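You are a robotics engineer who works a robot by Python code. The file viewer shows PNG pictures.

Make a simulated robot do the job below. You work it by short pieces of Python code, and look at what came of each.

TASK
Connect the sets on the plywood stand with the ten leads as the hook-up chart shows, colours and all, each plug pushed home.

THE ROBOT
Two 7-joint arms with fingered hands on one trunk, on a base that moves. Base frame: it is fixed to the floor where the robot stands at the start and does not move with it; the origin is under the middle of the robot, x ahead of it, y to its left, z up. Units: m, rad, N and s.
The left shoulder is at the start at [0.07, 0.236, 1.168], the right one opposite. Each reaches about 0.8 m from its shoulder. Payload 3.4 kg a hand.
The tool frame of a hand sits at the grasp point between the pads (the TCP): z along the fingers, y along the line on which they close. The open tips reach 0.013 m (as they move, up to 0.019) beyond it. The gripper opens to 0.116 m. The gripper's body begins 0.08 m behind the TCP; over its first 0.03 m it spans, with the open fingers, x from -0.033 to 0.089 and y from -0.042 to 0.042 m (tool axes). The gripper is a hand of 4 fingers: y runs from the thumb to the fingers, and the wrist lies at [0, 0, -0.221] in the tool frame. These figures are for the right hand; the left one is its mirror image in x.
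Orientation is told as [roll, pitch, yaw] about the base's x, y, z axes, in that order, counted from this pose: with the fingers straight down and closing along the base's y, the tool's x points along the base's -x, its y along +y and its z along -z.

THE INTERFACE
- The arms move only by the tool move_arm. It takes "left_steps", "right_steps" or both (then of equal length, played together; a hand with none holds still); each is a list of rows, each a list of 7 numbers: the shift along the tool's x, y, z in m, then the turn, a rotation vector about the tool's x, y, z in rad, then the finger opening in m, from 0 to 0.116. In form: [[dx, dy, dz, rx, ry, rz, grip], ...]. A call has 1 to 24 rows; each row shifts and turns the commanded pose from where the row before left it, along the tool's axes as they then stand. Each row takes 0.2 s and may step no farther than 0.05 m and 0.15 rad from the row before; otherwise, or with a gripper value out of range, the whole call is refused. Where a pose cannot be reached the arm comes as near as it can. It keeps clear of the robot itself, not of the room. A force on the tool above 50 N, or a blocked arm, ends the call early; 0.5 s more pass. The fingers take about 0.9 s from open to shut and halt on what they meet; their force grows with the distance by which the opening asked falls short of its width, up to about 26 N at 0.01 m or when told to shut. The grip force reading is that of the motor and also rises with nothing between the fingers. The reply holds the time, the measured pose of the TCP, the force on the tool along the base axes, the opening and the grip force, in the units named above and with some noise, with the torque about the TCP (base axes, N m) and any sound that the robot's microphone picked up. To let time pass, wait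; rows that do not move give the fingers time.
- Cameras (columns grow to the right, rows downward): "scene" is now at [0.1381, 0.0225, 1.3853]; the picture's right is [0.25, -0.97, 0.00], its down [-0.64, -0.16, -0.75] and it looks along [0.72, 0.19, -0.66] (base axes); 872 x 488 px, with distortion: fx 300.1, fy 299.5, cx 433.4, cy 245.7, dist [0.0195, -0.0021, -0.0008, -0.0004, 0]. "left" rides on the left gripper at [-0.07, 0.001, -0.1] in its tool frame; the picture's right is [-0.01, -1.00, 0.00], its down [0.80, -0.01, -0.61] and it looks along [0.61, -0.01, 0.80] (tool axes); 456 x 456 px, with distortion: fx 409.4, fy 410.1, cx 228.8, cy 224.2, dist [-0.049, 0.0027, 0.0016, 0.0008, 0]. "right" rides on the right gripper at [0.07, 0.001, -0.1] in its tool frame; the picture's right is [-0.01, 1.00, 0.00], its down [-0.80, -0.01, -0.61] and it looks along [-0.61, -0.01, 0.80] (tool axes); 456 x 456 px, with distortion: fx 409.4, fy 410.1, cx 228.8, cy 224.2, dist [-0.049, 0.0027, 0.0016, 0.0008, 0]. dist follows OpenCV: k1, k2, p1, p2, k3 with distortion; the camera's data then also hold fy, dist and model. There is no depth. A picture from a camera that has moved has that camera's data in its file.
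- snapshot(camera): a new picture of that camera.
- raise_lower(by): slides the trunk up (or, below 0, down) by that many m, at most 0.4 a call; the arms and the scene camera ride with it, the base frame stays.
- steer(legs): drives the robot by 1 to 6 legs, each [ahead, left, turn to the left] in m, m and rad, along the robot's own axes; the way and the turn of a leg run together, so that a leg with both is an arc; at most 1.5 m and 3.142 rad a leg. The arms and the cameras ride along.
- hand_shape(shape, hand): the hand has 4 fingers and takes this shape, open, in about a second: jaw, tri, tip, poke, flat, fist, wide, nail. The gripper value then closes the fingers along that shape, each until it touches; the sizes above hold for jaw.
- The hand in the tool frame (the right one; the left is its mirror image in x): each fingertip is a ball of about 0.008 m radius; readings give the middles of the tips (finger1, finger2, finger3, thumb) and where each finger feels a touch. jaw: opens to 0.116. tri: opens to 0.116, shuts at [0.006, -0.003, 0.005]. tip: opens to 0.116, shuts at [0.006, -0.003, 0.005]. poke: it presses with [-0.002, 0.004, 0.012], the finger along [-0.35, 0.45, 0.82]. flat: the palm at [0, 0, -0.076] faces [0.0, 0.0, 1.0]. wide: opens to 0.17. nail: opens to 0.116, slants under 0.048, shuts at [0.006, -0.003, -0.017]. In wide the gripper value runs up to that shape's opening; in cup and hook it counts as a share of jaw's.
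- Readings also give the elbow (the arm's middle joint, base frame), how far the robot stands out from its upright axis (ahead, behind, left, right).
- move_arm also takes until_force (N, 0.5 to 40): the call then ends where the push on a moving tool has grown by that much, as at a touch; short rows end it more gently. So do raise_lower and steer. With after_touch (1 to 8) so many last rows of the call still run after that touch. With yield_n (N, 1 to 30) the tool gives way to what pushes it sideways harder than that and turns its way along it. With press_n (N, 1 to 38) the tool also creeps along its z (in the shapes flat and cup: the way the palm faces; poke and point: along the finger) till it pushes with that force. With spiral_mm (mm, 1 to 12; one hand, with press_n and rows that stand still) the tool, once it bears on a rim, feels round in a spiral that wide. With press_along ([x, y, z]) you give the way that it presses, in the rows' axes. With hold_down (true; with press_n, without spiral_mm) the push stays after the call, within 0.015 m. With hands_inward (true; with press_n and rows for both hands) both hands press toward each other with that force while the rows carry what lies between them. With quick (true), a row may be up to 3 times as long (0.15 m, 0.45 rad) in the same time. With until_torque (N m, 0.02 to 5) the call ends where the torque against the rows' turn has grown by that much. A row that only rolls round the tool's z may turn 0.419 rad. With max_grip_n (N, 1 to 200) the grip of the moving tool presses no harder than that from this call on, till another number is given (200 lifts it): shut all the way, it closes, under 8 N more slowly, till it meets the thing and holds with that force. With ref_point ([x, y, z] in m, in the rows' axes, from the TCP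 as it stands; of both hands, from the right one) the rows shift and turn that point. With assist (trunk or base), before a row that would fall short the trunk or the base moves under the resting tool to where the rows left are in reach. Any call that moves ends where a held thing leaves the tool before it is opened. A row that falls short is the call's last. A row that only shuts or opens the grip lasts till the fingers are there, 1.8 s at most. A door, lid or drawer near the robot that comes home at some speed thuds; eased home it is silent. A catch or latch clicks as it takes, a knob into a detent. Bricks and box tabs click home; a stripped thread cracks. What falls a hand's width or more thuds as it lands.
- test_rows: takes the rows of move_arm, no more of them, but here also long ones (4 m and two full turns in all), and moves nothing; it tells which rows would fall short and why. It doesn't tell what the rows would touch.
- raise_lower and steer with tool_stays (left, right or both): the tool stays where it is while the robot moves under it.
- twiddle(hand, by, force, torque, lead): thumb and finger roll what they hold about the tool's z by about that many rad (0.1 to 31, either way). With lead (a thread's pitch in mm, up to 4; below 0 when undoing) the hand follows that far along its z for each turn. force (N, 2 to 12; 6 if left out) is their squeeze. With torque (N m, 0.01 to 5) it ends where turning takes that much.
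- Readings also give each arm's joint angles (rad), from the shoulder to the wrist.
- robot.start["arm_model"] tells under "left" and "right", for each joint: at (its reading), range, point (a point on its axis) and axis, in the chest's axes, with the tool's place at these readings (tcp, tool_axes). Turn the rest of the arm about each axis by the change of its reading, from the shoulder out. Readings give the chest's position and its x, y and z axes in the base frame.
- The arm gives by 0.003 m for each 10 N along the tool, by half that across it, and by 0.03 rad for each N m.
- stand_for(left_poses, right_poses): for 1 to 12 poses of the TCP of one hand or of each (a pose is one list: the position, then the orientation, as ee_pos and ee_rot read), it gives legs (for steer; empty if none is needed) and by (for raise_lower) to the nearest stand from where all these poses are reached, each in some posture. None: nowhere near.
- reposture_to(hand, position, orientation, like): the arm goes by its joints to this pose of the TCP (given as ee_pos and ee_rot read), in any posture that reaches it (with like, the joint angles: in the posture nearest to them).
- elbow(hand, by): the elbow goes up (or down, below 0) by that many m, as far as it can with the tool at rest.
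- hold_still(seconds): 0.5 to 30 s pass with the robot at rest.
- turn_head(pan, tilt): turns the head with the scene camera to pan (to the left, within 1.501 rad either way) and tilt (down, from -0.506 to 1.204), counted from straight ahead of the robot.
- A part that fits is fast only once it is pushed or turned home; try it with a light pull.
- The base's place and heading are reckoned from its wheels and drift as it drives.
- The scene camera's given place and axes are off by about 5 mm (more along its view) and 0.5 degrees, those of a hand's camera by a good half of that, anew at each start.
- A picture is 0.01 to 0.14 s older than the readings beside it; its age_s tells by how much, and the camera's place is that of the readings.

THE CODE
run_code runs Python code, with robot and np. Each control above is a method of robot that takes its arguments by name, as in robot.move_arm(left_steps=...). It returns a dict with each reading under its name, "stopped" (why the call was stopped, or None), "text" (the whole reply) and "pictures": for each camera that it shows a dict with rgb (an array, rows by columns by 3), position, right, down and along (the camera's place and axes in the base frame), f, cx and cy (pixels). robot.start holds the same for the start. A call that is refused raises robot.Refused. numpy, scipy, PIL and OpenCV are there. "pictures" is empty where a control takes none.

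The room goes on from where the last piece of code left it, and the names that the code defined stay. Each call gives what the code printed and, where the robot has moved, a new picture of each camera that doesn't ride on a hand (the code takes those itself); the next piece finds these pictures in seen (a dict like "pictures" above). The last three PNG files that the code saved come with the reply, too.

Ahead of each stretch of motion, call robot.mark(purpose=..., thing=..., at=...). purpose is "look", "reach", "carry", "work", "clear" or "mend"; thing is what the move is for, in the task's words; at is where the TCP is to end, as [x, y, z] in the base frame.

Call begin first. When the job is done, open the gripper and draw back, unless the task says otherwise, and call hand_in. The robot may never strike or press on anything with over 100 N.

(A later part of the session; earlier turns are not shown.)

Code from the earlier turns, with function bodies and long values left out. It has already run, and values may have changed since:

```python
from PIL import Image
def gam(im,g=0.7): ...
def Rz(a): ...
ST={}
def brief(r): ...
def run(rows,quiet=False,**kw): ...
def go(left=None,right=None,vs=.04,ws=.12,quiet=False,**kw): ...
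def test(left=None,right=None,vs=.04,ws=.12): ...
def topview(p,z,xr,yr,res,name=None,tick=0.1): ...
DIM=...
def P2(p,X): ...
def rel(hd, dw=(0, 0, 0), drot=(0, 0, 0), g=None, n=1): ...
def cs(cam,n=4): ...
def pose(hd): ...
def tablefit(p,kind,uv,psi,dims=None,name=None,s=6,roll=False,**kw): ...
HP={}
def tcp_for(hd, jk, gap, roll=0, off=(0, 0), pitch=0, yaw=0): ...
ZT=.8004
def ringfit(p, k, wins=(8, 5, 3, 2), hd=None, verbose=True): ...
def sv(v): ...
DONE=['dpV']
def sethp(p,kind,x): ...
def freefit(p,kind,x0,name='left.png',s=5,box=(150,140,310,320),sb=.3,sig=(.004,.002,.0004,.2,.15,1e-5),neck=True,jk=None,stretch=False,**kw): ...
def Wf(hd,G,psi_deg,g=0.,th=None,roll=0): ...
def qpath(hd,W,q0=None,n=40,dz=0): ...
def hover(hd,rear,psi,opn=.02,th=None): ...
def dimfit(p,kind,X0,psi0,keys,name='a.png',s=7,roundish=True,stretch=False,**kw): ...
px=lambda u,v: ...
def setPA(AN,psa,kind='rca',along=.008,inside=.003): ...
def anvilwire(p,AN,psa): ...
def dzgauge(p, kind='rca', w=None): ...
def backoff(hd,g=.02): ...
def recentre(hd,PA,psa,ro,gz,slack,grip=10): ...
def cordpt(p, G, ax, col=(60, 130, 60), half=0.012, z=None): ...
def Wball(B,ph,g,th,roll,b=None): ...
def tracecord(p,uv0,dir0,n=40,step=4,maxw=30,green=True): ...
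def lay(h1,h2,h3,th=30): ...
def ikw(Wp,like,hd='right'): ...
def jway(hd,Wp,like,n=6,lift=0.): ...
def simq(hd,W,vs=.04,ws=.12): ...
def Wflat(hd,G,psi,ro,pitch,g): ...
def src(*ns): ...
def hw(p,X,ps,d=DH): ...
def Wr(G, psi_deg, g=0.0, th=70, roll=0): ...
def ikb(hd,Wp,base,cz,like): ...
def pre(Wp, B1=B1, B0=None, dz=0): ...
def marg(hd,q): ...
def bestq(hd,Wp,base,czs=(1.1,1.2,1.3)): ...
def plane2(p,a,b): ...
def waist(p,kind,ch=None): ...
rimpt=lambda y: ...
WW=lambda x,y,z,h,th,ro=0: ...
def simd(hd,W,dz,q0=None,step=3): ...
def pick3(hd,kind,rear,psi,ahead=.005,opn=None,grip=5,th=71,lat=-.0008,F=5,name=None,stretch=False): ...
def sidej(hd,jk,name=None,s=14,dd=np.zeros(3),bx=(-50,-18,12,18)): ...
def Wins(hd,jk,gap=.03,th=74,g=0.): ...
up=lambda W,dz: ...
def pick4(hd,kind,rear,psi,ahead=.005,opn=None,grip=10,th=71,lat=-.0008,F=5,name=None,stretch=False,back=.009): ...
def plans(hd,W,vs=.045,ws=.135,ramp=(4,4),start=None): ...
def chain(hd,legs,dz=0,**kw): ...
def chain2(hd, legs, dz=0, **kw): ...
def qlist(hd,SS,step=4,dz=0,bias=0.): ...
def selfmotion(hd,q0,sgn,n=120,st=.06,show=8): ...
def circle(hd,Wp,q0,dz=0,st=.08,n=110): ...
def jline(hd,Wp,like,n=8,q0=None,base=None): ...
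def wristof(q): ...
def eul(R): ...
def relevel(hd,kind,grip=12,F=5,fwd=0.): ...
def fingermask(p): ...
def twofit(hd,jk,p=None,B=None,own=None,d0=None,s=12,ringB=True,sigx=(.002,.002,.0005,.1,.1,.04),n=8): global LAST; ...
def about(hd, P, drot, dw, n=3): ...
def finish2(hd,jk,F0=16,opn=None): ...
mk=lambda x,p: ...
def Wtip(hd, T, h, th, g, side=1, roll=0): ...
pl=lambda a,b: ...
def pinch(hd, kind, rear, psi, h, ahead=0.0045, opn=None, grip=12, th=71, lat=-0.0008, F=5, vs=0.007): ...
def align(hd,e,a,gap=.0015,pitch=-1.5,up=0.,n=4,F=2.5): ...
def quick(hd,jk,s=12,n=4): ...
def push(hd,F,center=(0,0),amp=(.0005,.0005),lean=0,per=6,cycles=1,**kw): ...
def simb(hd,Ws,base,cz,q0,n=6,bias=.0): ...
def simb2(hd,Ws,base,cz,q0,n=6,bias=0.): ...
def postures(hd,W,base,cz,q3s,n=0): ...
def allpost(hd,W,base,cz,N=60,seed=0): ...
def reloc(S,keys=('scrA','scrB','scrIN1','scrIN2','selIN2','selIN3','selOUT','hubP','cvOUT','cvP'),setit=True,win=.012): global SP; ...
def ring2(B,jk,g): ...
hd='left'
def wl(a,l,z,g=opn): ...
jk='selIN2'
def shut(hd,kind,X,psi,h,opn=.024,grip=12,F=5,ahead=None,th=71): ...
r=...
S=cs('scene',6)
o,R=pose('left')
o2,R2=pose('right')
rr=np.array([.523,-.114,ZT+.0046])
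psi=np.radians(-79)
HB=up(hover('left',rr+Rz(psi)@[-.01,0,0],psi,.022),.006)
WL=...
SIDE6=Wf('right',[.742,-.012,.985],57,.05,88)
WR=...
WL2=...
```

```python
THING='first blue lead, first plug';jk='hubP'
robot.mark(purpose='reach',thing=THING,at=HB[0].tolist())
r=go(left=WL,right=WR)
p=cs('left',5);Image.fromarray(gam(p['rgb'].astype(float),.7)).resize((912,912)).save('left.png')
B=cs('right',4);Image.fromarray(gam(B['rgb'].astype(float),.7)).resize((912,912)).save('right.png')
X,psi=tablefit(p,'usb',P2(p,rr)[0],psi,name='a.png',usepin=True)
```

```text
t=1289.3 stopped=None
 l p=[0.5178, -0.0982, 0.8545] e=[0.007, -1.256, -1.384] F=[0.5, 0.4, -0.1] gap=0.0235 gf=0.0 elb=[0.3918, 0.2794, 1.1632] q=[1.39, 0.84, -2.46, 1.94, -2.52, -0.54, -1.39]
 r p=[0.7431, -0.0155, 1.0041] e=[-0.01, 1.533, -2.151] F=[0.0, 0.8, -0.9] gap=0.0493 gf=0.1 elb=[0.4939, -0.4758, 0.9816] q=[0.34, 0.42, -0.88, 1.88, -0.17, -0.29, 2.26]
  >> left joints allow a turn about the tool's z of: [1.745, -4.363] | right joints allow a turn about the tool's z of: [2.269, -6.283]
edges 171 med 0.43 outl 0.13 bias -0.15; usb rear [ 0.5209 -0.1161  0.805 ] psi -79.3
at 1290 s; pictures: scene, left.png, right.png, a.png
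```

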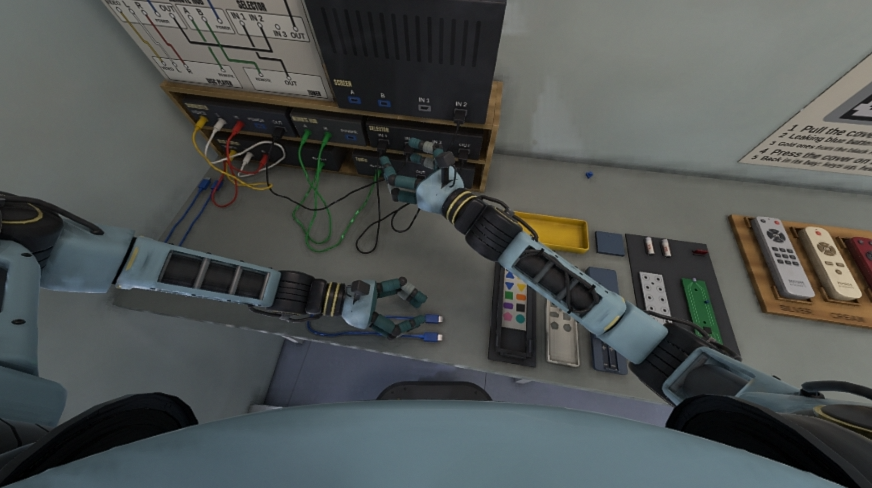

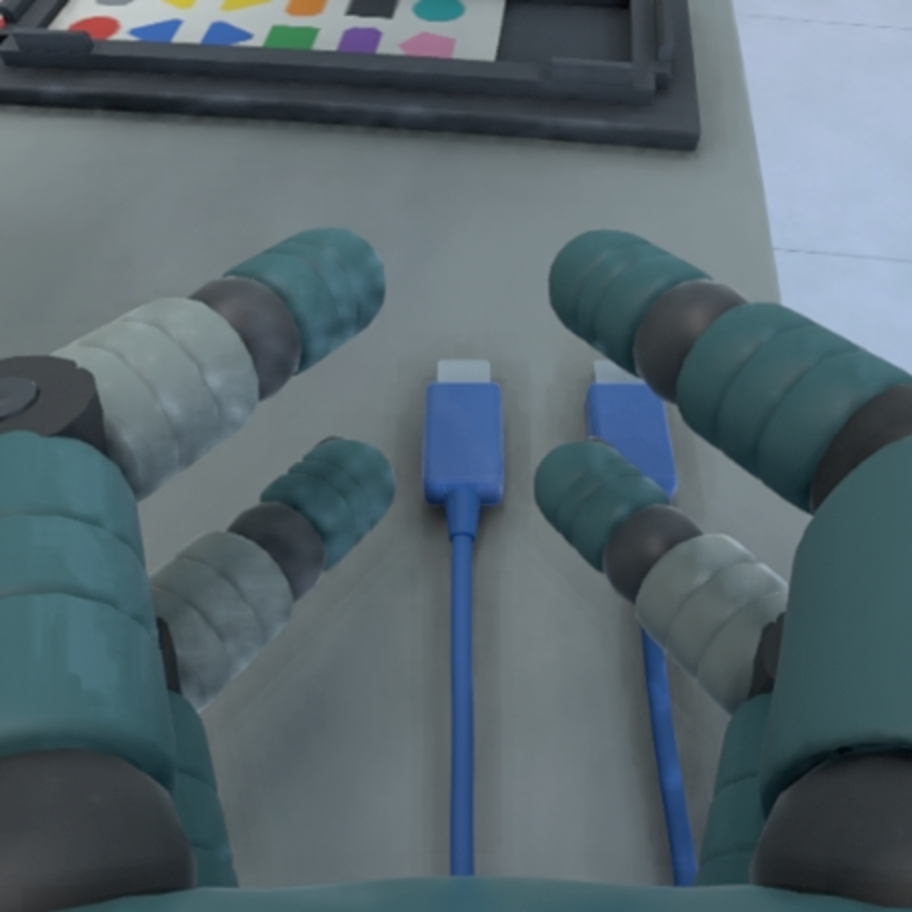

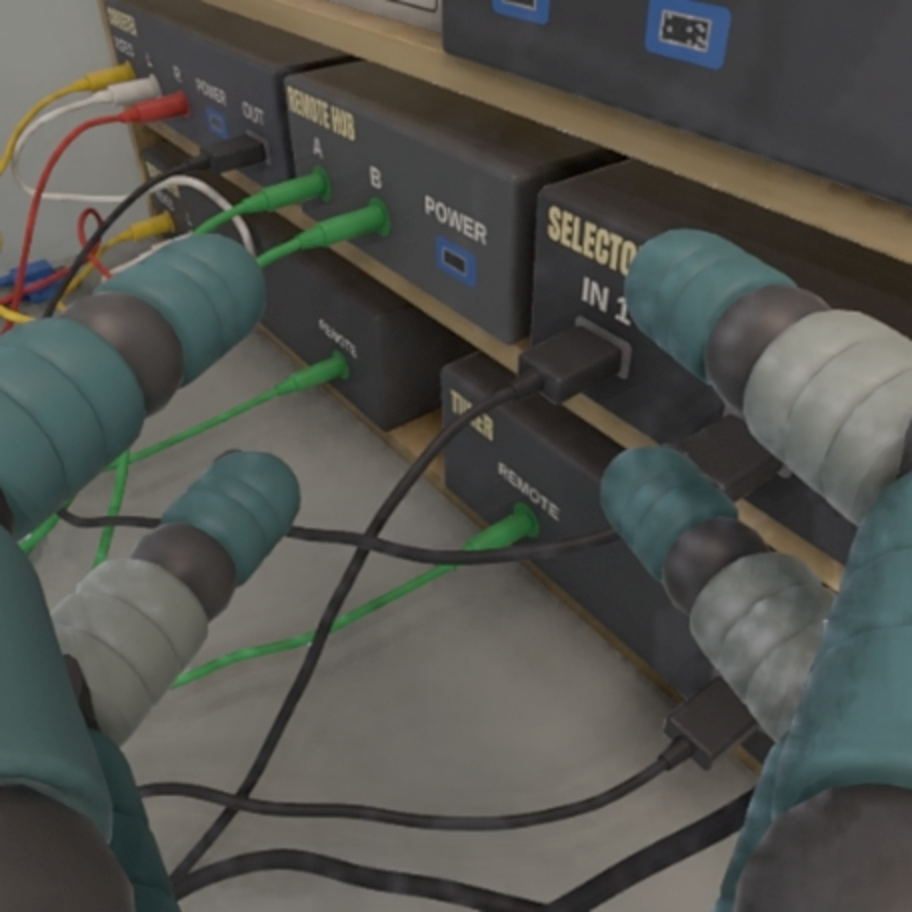

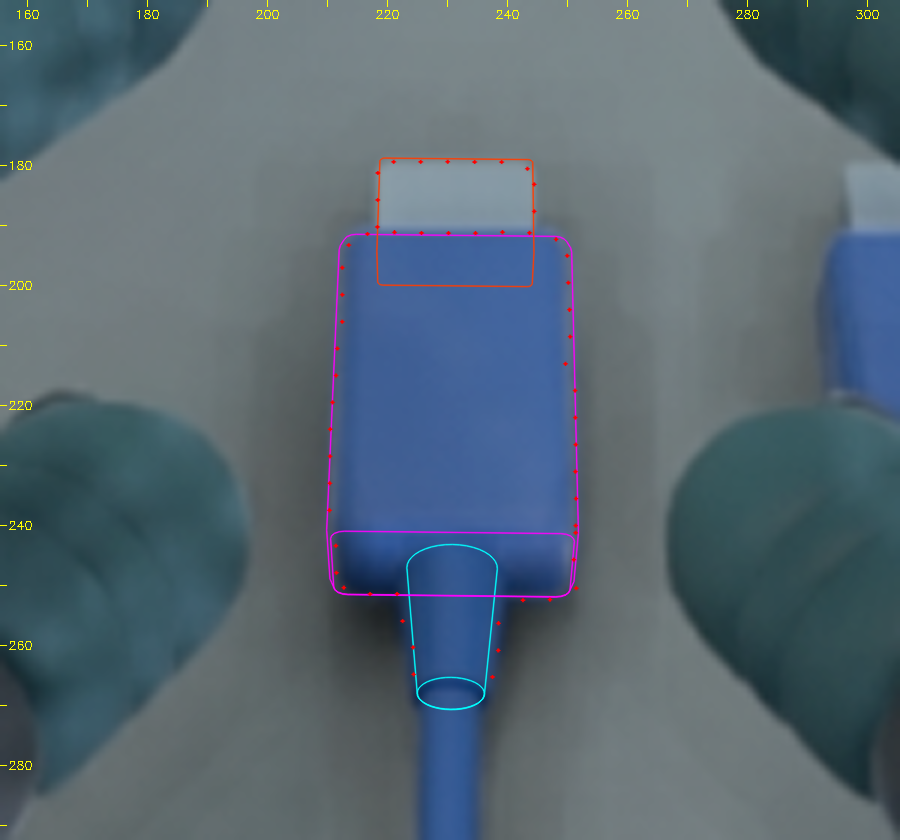

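```python
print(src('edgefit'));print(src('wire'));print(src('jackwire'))
d,X,psi=dimfit(p,'usb',X,psi,['L','W','Lp','wp','r0','r1','Lr'],name='a.png',stretch=True)
```

```text
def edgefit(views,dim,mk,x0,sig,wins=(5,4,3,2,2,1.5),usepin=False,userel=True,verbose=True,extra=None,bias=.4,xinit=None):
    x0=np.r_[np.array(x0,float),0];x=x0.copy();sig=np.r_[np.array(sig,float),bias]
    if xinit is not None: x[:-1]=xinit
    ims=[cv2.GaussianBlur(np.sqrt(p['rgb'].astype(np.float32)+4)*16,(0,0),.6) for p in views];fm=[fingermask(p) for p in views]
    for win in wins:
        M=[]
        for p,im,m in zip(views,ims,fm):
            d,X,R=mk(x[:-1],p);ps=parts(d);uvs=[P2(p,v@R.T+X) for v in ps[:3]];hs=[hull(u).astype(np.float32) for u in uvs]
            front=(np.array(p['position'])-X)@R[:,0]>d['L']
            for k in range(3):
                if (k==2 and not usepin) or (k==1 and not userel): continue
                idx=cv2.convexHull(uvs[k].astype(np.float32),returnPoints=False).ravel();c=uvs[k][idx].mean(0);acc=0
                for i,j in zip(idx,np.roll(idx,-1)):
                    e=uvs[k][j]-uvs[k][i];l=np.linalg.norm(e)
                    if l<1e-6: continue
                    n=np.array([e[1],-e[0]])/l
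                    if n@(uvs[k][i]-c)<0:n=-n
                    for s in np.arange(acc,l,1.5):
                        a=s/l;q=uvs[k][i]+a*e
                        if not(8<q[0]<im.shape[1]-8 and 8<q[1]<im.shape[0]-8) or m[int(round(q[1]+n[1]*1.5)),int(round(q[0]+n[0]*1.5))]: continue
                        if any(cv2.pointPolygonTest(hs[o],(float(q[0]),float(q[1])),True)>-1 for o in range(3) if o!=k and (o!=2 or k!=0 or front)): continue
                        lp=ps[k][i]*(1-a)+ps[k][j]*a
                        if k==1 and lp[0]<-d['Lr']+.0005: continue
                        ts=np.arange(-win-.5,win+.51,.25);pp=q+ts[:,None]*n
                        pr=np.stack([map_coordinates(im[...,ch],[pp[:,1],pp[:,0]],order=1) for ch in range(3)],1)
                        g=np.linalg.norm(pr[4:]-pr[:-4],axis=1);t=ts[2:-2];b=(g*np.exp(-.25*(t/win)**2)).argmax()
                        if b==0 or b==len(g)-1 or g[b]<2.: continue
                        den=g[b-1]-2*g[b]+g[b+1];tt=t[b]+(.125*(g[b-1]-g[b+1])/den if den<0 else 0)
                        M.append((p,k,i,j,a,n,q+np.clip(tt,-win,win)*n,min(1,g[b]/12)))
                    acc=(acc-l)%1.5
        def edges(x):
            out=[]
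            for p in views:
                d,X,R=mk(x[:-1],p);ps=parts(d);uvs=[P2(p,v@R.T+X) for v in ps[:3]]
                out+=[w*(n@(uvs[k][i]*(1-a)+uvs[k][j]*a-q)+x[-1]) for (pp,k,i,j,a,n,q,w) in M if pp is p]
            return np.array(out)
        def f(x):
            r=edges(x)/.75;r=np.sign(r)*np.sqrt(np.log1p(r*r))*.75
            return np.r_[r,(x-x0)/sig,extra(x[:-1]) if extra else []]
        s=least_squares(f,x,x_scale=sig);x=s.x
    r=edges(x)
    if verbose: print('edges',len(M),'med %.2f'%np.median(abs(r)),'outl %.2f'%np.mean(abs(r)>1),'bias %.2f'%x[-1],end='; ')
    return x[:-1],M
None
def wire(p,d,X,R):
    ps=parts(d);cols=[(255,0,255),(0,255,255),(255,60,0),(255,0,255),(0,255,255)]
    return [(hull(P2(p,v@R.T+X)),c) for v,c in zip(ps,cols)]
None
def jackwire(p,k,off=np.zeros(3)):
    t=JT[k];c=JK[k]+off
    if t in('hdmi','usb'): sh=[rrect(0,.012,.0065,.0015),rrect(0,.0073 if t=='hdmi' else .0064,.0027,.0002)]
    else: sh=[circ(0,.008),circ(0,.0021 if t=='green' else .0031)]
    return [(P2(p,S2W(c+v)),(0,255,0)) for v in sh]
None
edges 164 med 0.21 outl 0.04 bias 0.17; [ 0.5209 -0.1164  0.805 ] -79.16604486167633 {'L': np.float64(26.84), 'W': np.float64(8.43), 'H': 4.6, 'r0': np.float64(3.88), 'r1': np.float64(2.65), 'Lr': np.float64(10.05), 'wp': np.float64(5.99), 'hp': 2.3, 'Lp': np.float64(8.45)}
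at 1290 s; pictures: a.png
```

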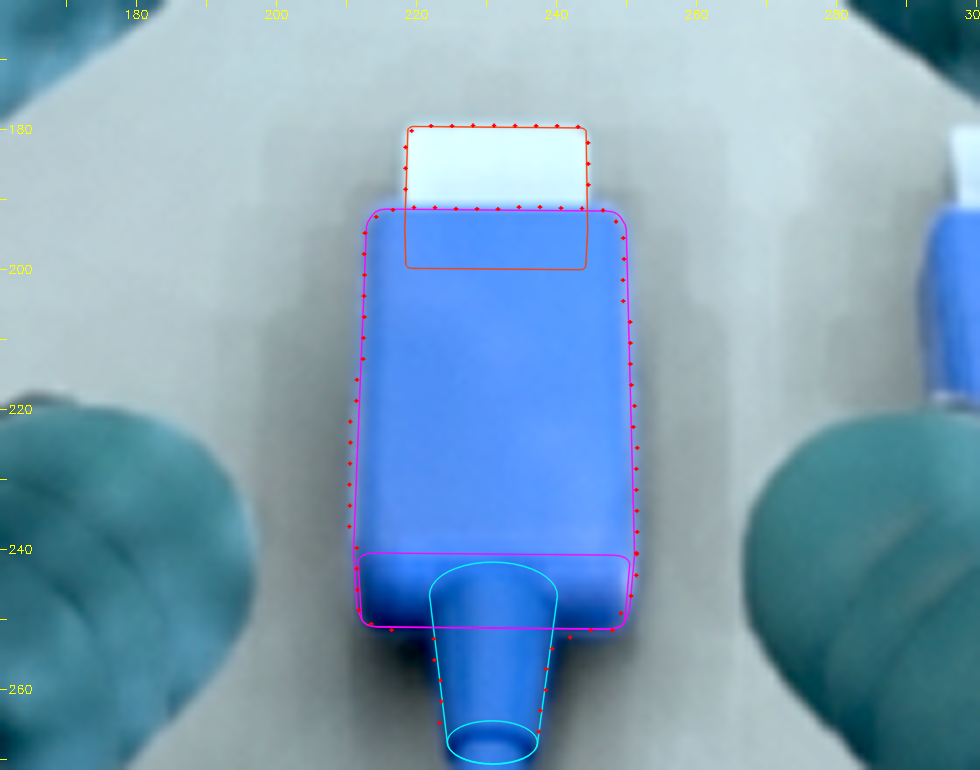

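```python
DIM['usb'].update(L=.0268,W=.0085,r0=.0037,r1=.0026,Lr=.010,wp=.006,Lp=.0085)
p=pick4(hd,'usb',X,psi,ahead=.005,opn=.0205,grip=12,F=6,lat=-.0002,back=.006)
```

```text
off [ 2.7 -0.9  0.7] G [ 0.5226 -0.1231  0.8082] [0.3, 0.0, 3.6] [None, [0.0202, 0.0098, 0.0064], [0.02, -0.0104, 0.0069], None] [[-0.0188, 0.0084, 0.0043], [0.0192, 0.0131, 0.0053], [0.0194, -0.0143, 0.0053], [-0.0182, -0.0034, 0.0037]] 1294.0
edges 151 med 0.24 outl 0.04 bias 0.17; left usb ahead,left,dz mm [ 6.29 -0.09 -2.87] ypr [ 0.3 -1.   0. ]
at 1294 s; pictures: scene, left.png
```

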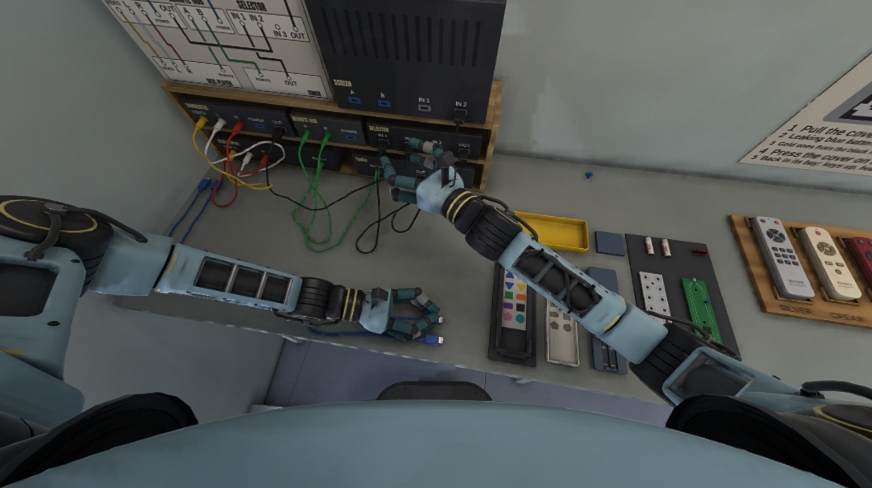

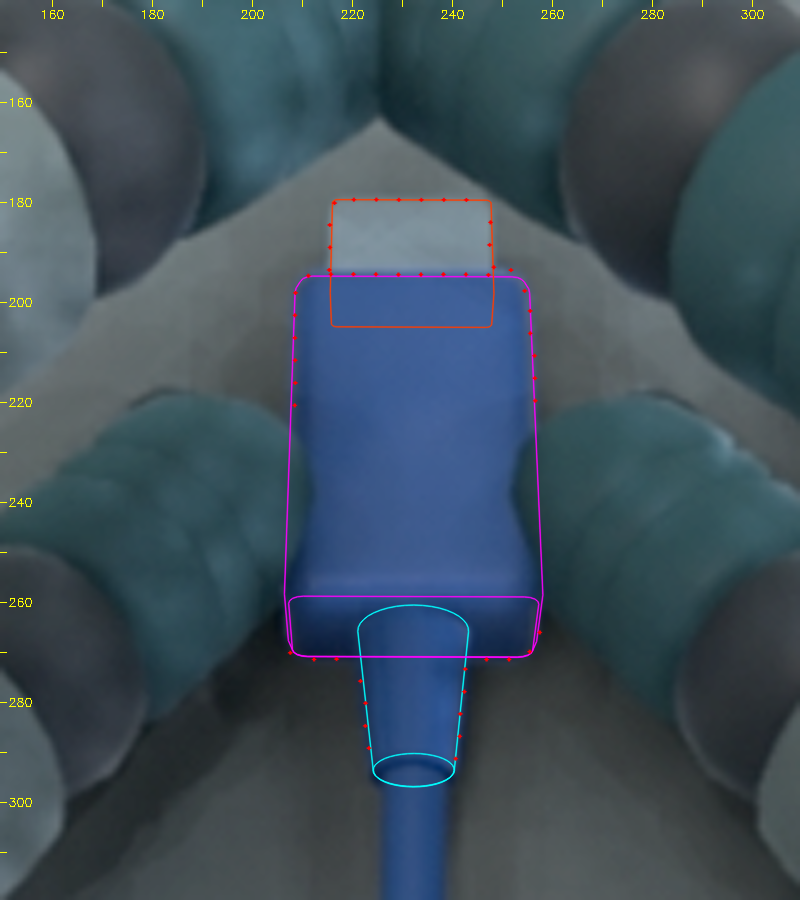

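```python
Pt=tcp_for(hd,jk,.005,off=(0,.007),pitch=np.radians(1))
robot.mark(purpose='carry',thing='first blue lead, first plug to hub POWER',at=Pt[0].tolist())
WL=[WW(.524,-.123,.82,-79,71.5),WW(.54,-.115,.84,-74,74)]
rows,_=plans(hd,WL,vs=.012,ws=.06,ramp=(2,2));r=run({hd:rows},max_grip_n=22)
p=cs(hd,3);x=freefit(p,'usb',HP[hd]['f'],name='left.png',usepin=True,stretch=True)
```

```text
t=1295.9 stopped=None
 l p=[0.5397, -0.1127, 0.8565] e=[-0.014, -1.283, -1.278] F=[-1.0, -0.5, 0.3] gap=0.0008 gf=21.5 elb=[0.3886, 0.2729, 1.1438] q=[1.29, 0.84, -2.33, 1.93, -2.44, -0.49, -1.45]
 r p=[0.7432, -0.0155, 1.0042] e=[-0.014, 1.534, -2.158] F=[-0.5, 0.2, -1.2] gap=0.0493 gf=0.1 elb=[0.4939, -0.4758, 0.9816] q=[0.34, 0.42, -0.88, 1.88, -0.17, -0.29, 2.26]
  >> left_touch: [-, [0.0188, 0.0077, 0.0052], [0.0196, -0.0097, 0.0053], -] | left joints allow a turn about the tool's z of: [1.745, -4.538]
neck 0.375 -0.168; edges 147 med 0.31 outl 0.07 bias 0.03; left usb ahead,left,dz mm [ 6.44  0.04 -2.92] ypr [ 0.1 -1.8  0. ]
at 1296 s; pictures: scene, left.png
```

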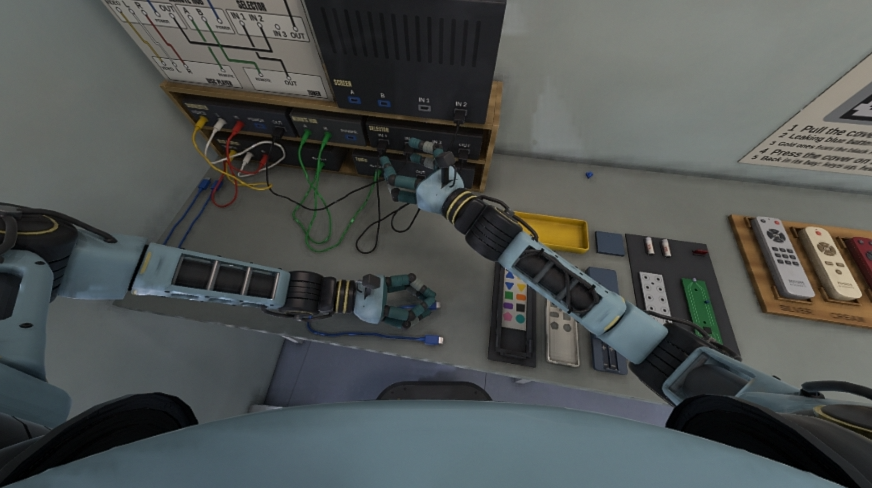

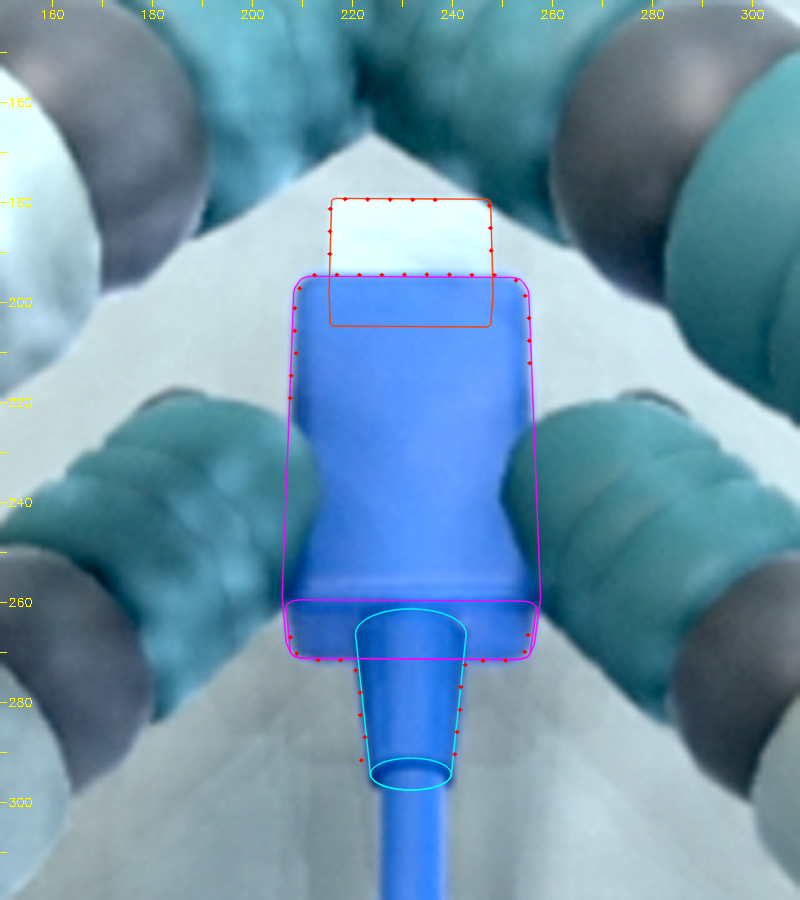

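```python
sethp(p,'usb',x);Pt=tcp_for(hd,jk,.005,off=(0,.007),pitch=np.radians(1))
WL=[WW(.575,-.07,.885,-58,78),WW(.62,.04,.93,-28,82),WW(.70,.122,.957,-3,78),WW(.775,.137,.95,4,72),(Pt[0],Pt[1],0.)]
t_=test(left=WL)
if 'every row' in t_['text']:
    rows,_=plans(hd,WL,vs=.032,ws=.11,ramp=(3,4));r=run({hd:rows},max_grip_n=23)
    p=cs(hd,3);x=freefit(p,'usb',HP[hd]['f'],name=None,usepin=True);sethp(p,'usb',x)
    B=cs('right',8);rb=ring2(B,jk,ringfit(B,jk,wins=(5,3,2),verbose=False))
    e,a,dl=twofit(hd,jk,p,B,own=(-.7,np.nan),d0=(0,0,0),ringB=rb,sigx=(.002,.002,.0005,.1,.1,.005))
```

```text
15 rows: every row is in reach
left fingertips at the last pose, as now bent (base frame): [[0.824, 0.149, 0.984], [0.811, 0.154, 0.948], [0.813, 0.128, 0.948], [0.824, 0.14, 0.984]]
t=1300.1 stopped=None
 l p=[0.8137, 0.1403, 0.9678] e=[-0.014, -1.211, 0.089] F=[-1.5, 0.2, -1.1] gap=0.0007 gf=22.8 elb=[0.3828, 0.2852, 1.1798] q=[1.4, 0.93, -1.92, 1.84, -0.17, -0.74, -2.88]
 r p=[0.7431, -0.0154, 1.004] e=[-0.014, 1.534, -2.156] F=[0.0, -0.1, -0.4] gap=0.0493 gf=0.0 elb=[0.4939, -0.4758, 0.9816] q=[0.34, 0.42, -0.88, 1.89, -0.17, -0.29, 2.26]
  >> left_touch: [-, [0.0184, 0.0074, 0.0053], [0.0185, -0.0092, 0.0049], -] | left joints allow a turn about the tool's z of: [0.524, -6.283]
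neck -0.125 -0.072; edges 148 med 0.33 outl 0.20 bias 0.25; left usb ahead,left,dz mm [ 6.45  0.04 -2.77] ypr [ 0.5 -4.   0. ]
edges 162 med 0.33 outl 0.06 bias 0.22; nB 45 ringB [-3.7797 -0.3195] ring own [-0.7  nan] 
 in hand [ 6.54 -0.03 -2.67] [ 0.  -8.5  0.1] delta [ 0.42 -0.28  0.24] 
 TIP-JACK (in,left,up) [-6.79  0.24 11.93] ypr [-0.2 -6.  -0.2]
at 1300 s; pictures: scene, right.png, left.png
```

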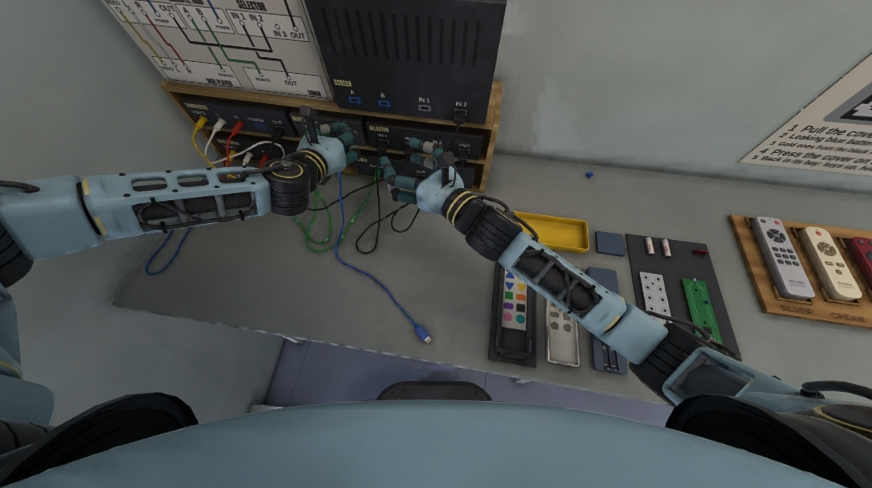

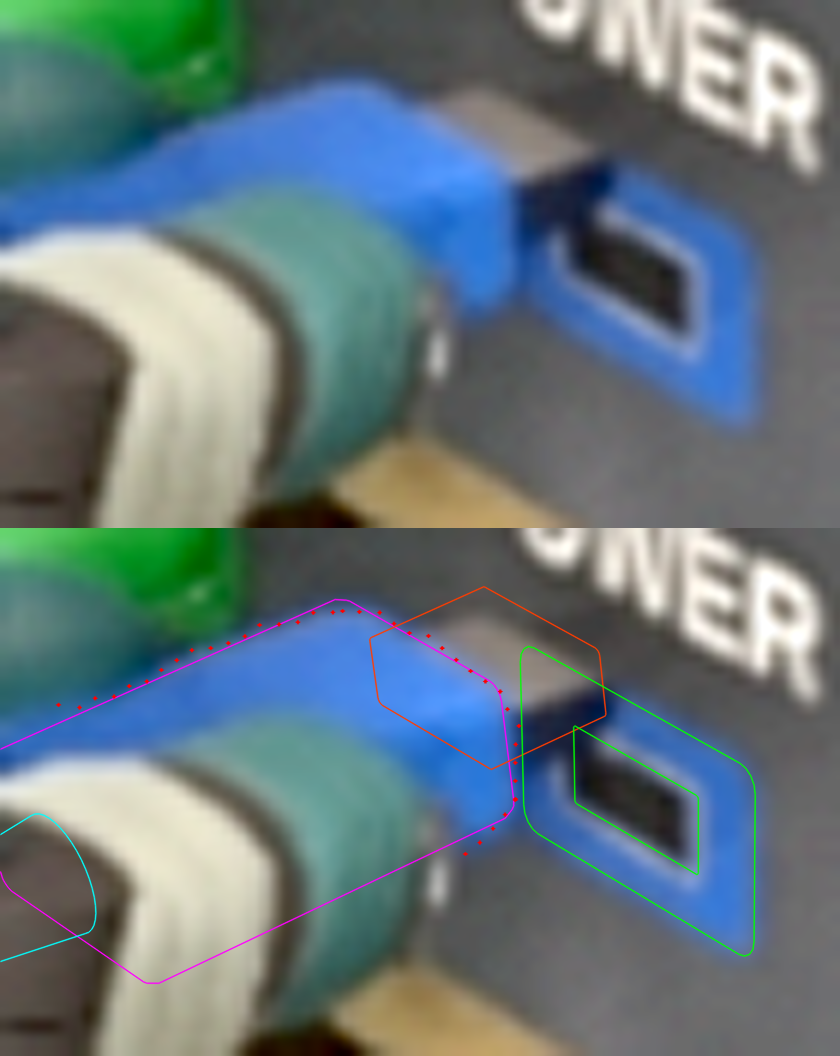

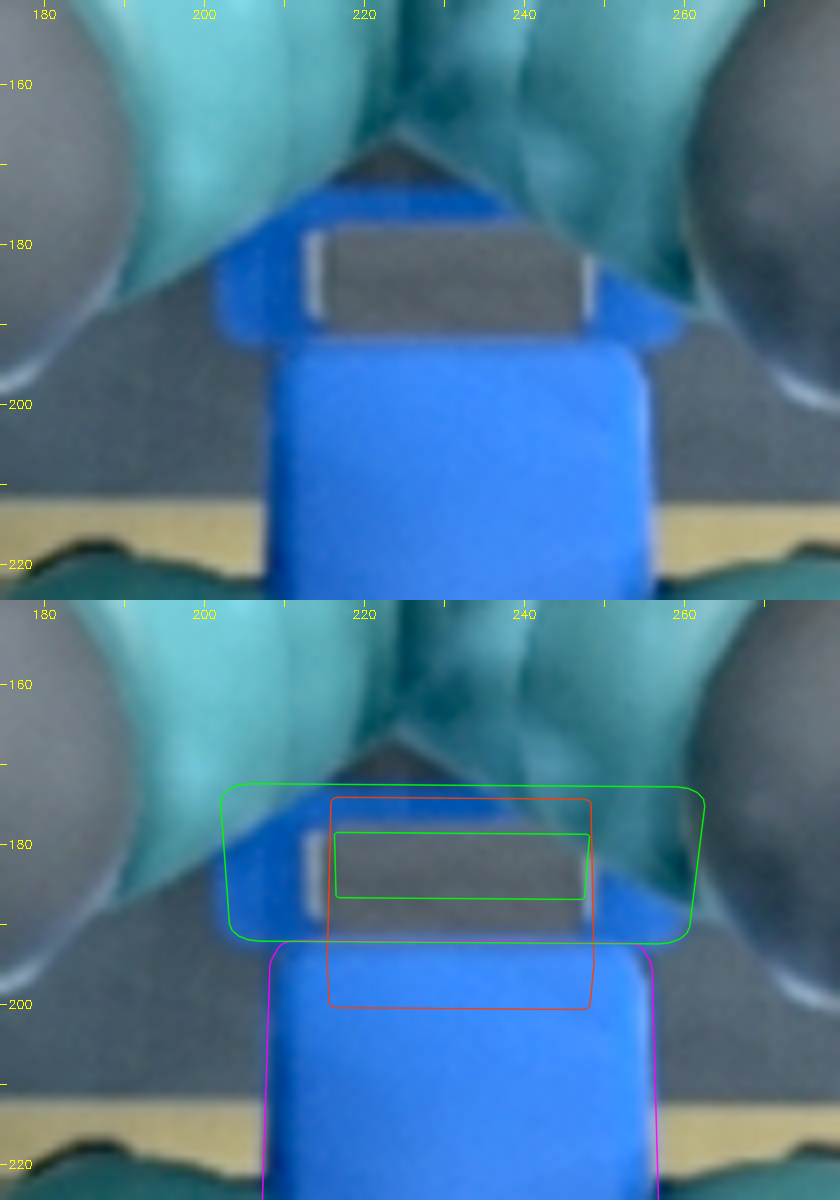

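```python
import io, contextlib
buf=io.StringIO()
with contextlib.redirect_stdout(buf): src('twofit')
code=buf.getvalue().replace('usepin=False','usepin=usepin').replace('n=8):','n=8,usepin=False):')
exec(code)
HP[hd]['f']=np.array([.0064,0,-.0028,0,np.radians(-3),0])
e,a,dl=twofit(hd,jk,p,B,own=(-2.,np.nan),d0=(0,-.0007,0),ringB=rb,sigx=(.002,.002,.0005,.1,.03,.005),usepin=True)
```

```text
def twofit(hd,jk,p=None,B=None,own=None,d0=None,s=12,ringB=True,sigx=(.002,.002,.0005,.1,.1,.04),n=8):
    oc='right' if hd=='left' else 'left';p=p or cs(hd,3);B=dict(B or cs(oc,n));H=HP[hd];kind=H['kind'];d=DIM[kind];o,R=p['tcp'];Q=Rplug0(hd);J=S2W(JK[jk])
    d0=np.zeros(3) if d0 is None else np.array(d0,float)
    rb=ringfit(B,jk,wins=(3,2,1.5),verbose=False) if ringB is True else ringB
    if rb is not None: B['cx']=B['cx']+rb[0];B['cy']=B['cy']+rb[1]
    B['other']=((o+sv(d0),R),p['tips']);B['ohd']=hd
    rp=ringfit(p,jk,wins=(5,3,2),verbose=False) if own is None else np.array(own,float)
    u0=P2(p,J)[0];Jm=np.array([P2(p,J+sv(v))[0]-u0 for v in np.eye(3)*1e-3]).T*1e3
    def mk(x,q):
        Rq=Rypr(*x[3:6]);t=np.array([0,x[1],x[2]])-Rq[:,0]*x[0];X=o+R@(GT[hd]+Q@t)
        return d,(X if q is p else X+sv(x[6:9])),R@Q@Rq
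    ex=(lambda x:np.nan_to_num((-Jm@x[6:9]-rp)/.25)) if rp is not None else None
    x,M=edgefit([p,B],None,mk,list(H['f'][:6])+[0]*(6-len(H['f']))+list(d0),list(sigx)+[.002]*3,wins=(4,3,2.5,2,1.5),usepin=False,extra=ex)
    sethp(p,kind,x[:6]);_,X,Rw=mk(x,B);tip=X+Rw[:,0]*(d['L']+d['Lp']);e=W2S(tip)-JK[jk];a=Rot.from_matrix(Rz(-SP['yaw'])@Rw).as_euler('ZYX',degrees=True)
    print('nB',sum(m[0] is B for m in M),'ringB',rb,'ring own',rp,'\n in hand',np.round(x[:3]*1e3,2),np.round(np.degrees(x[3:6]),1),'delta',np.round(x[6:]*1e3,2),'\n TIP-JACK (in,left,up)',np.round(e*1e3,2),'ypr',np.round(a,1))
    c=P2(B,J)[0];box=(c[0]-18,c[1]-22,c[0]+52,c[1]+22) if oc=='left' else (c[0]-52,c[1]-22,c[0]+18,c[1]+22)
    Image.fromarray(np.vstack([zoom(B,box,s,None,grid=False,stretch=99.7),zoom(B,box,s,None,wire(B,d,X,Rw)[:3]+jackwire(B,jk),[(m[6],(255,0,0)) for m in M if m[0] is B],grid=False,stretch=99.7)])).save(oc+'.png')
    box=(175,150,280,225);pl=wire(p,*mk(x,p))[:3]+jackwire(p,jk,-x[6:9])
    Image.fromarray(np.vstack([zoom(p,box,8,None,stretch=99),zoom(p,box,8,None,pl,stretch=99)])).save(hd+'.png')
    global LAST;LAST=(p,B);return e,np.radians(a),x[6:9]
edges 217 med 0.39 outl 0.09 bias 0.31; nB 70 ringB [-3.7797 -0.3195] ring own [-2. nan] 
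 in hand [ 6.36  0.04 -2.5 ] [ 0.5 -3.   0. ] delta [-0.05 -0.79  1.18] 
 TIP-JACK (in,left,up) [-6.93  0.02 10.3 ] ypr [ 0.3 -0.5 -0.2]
at 1300 s; pictures: right.png, left.png
```

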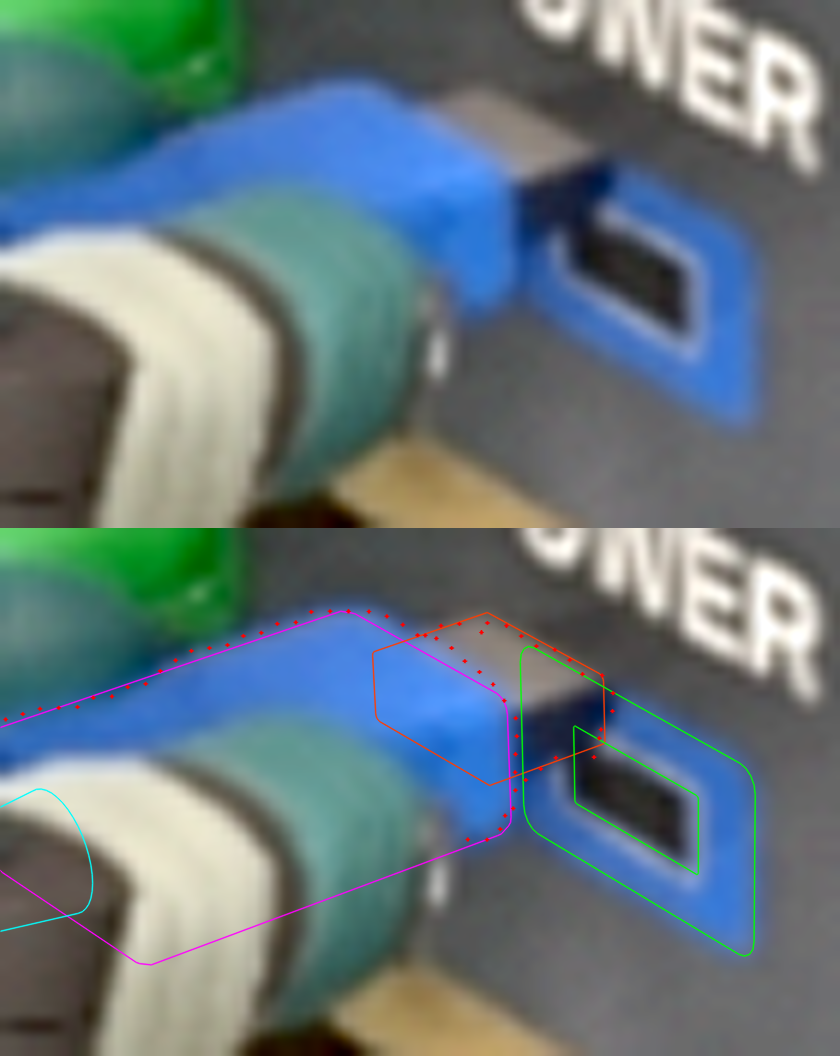

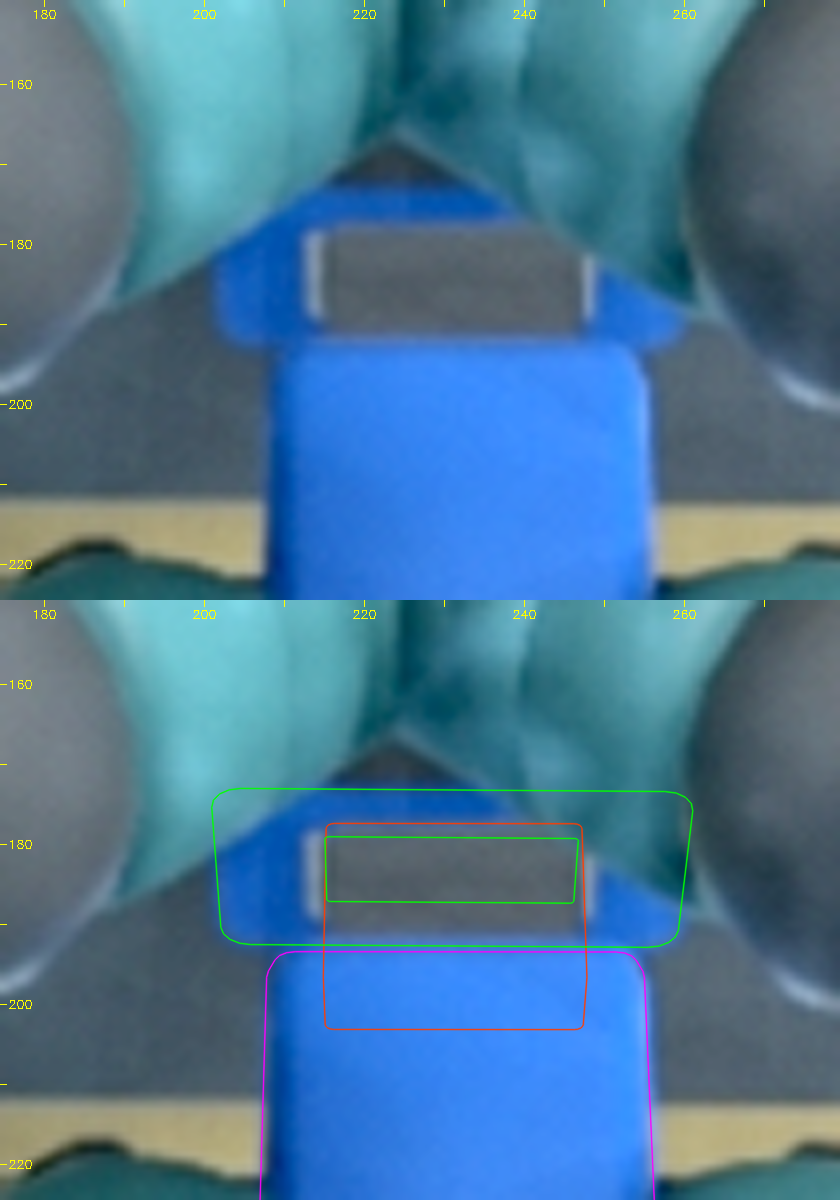

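```python
robot.mark(purpose='work',thing='first blue lead, first plug into hub POWER',at=tcp_for(hd,jk,-.0085)[0].tolist())
e=e+[.0003,-.0002,-.0002]
r=align(hd,e,a,gap=.0016,pitch=-1.)
p=cs(hd,3);B=cs('right',8);rb=ring2(B,jk,rb)
e,a,dl=twofit(hd,jk,p,B,own=(-2.,np.nan),d0=dl,ringB=rb,sigx=(.002,.002,.0005,.1,.015,.005),usepin=True)
```

```text
1301.7 [-1.4, -0.1, 0.4] []
edges 193 med 0.25 outl 0.05 bias 0.32; nB 56 ringB [-3.8811 -0.6188] ring own [-2. nan] 
 in hand [ 6.39  0.01 -2.19] [ 0.2 -4.4  0. ] delta [-0.48 -0.74  0.73] 
 TIP-JACK (in,left,up) [-1.14  0.42  0.48] ypr [-0.2 -2.1  0.3]
at 1302 s; pictures: scene, right.png, left.png
```

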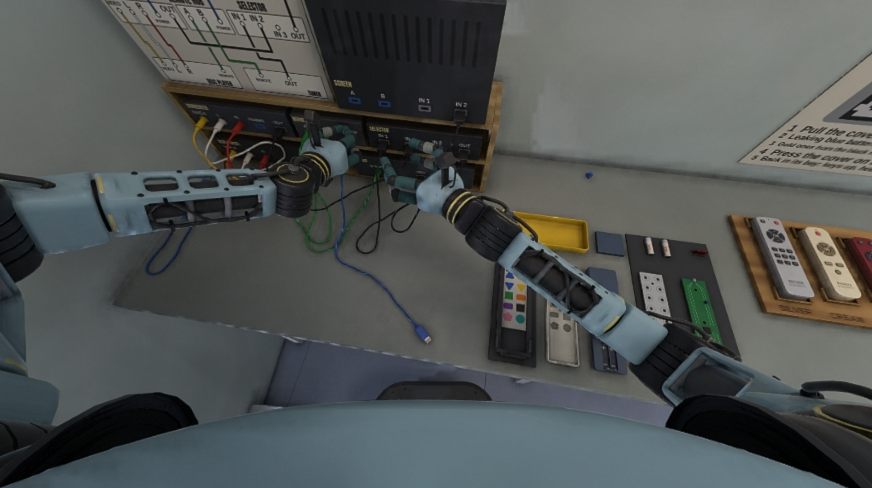

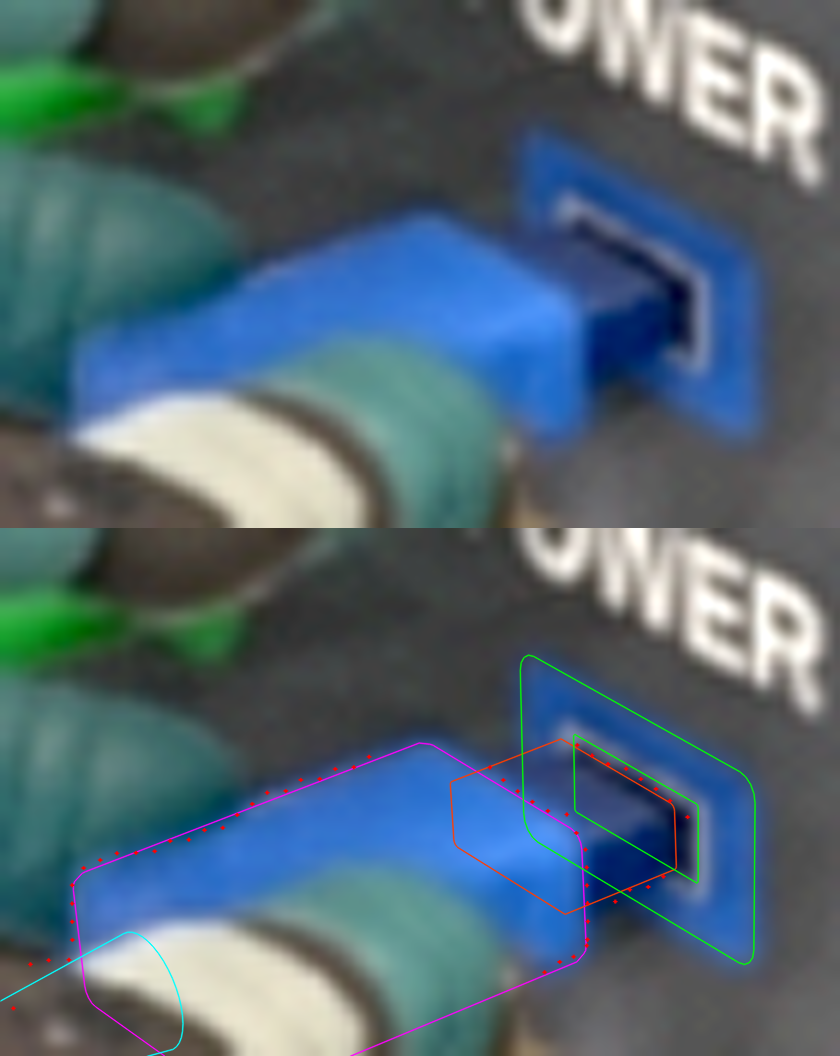

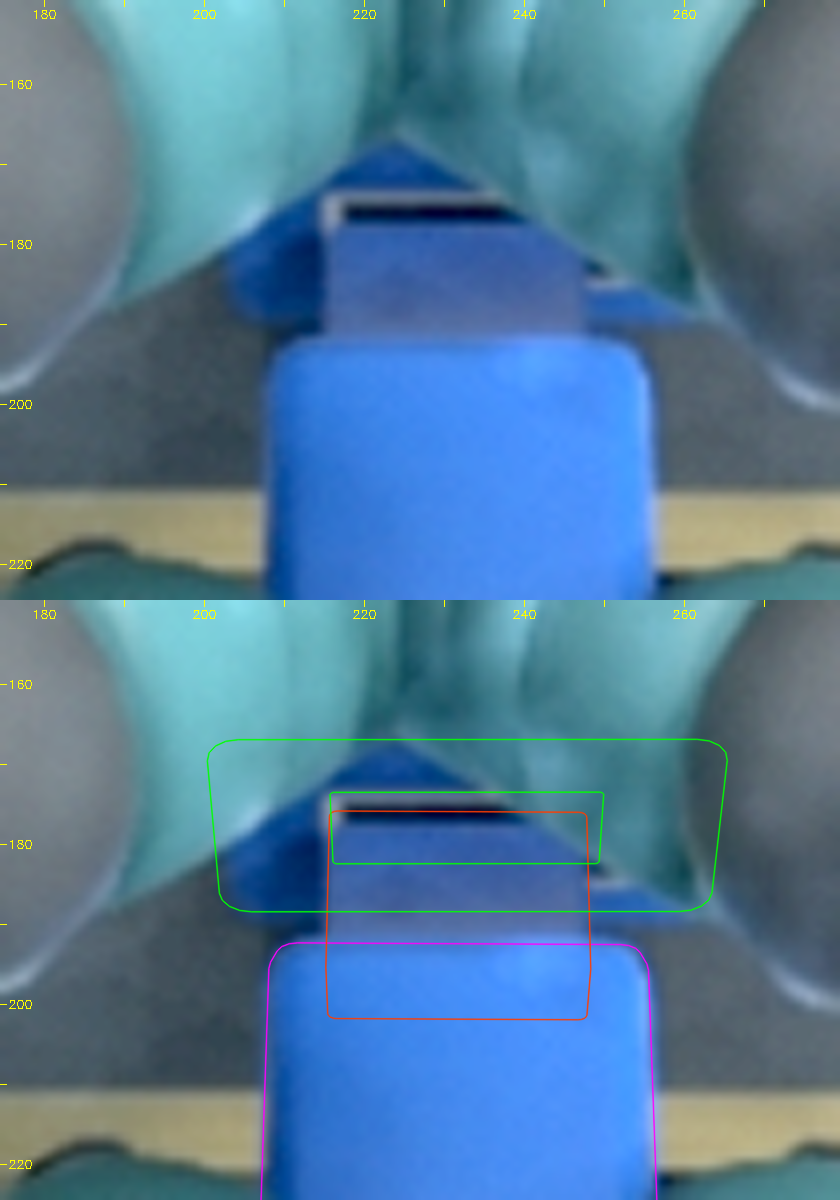

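```python
r=run({hd:rel(hd,sv([.0003,-.0009,.0001]),n=1)+rel(hd,sv([.0008,0,0]),n=1)},until_force=2.5,quiet=True);print(r['t'],r[hd+'_wrist_force'])
r=push(hd,3.5,amp=(.0006,.0006),per=8)
p,B=quick(hd,jk)
```

```text
1302.7 [-2.6, 0.7, 0.9]
1304.9 F [-2.5  0.7  0.5] dG [ 1.  -0.4  0.2] None [None, [0.0183, 0.0075, 0.0045], [0.0187, -0.0094, 0.0049], None] []
at 1305 s; pictures: scene, a.png
```

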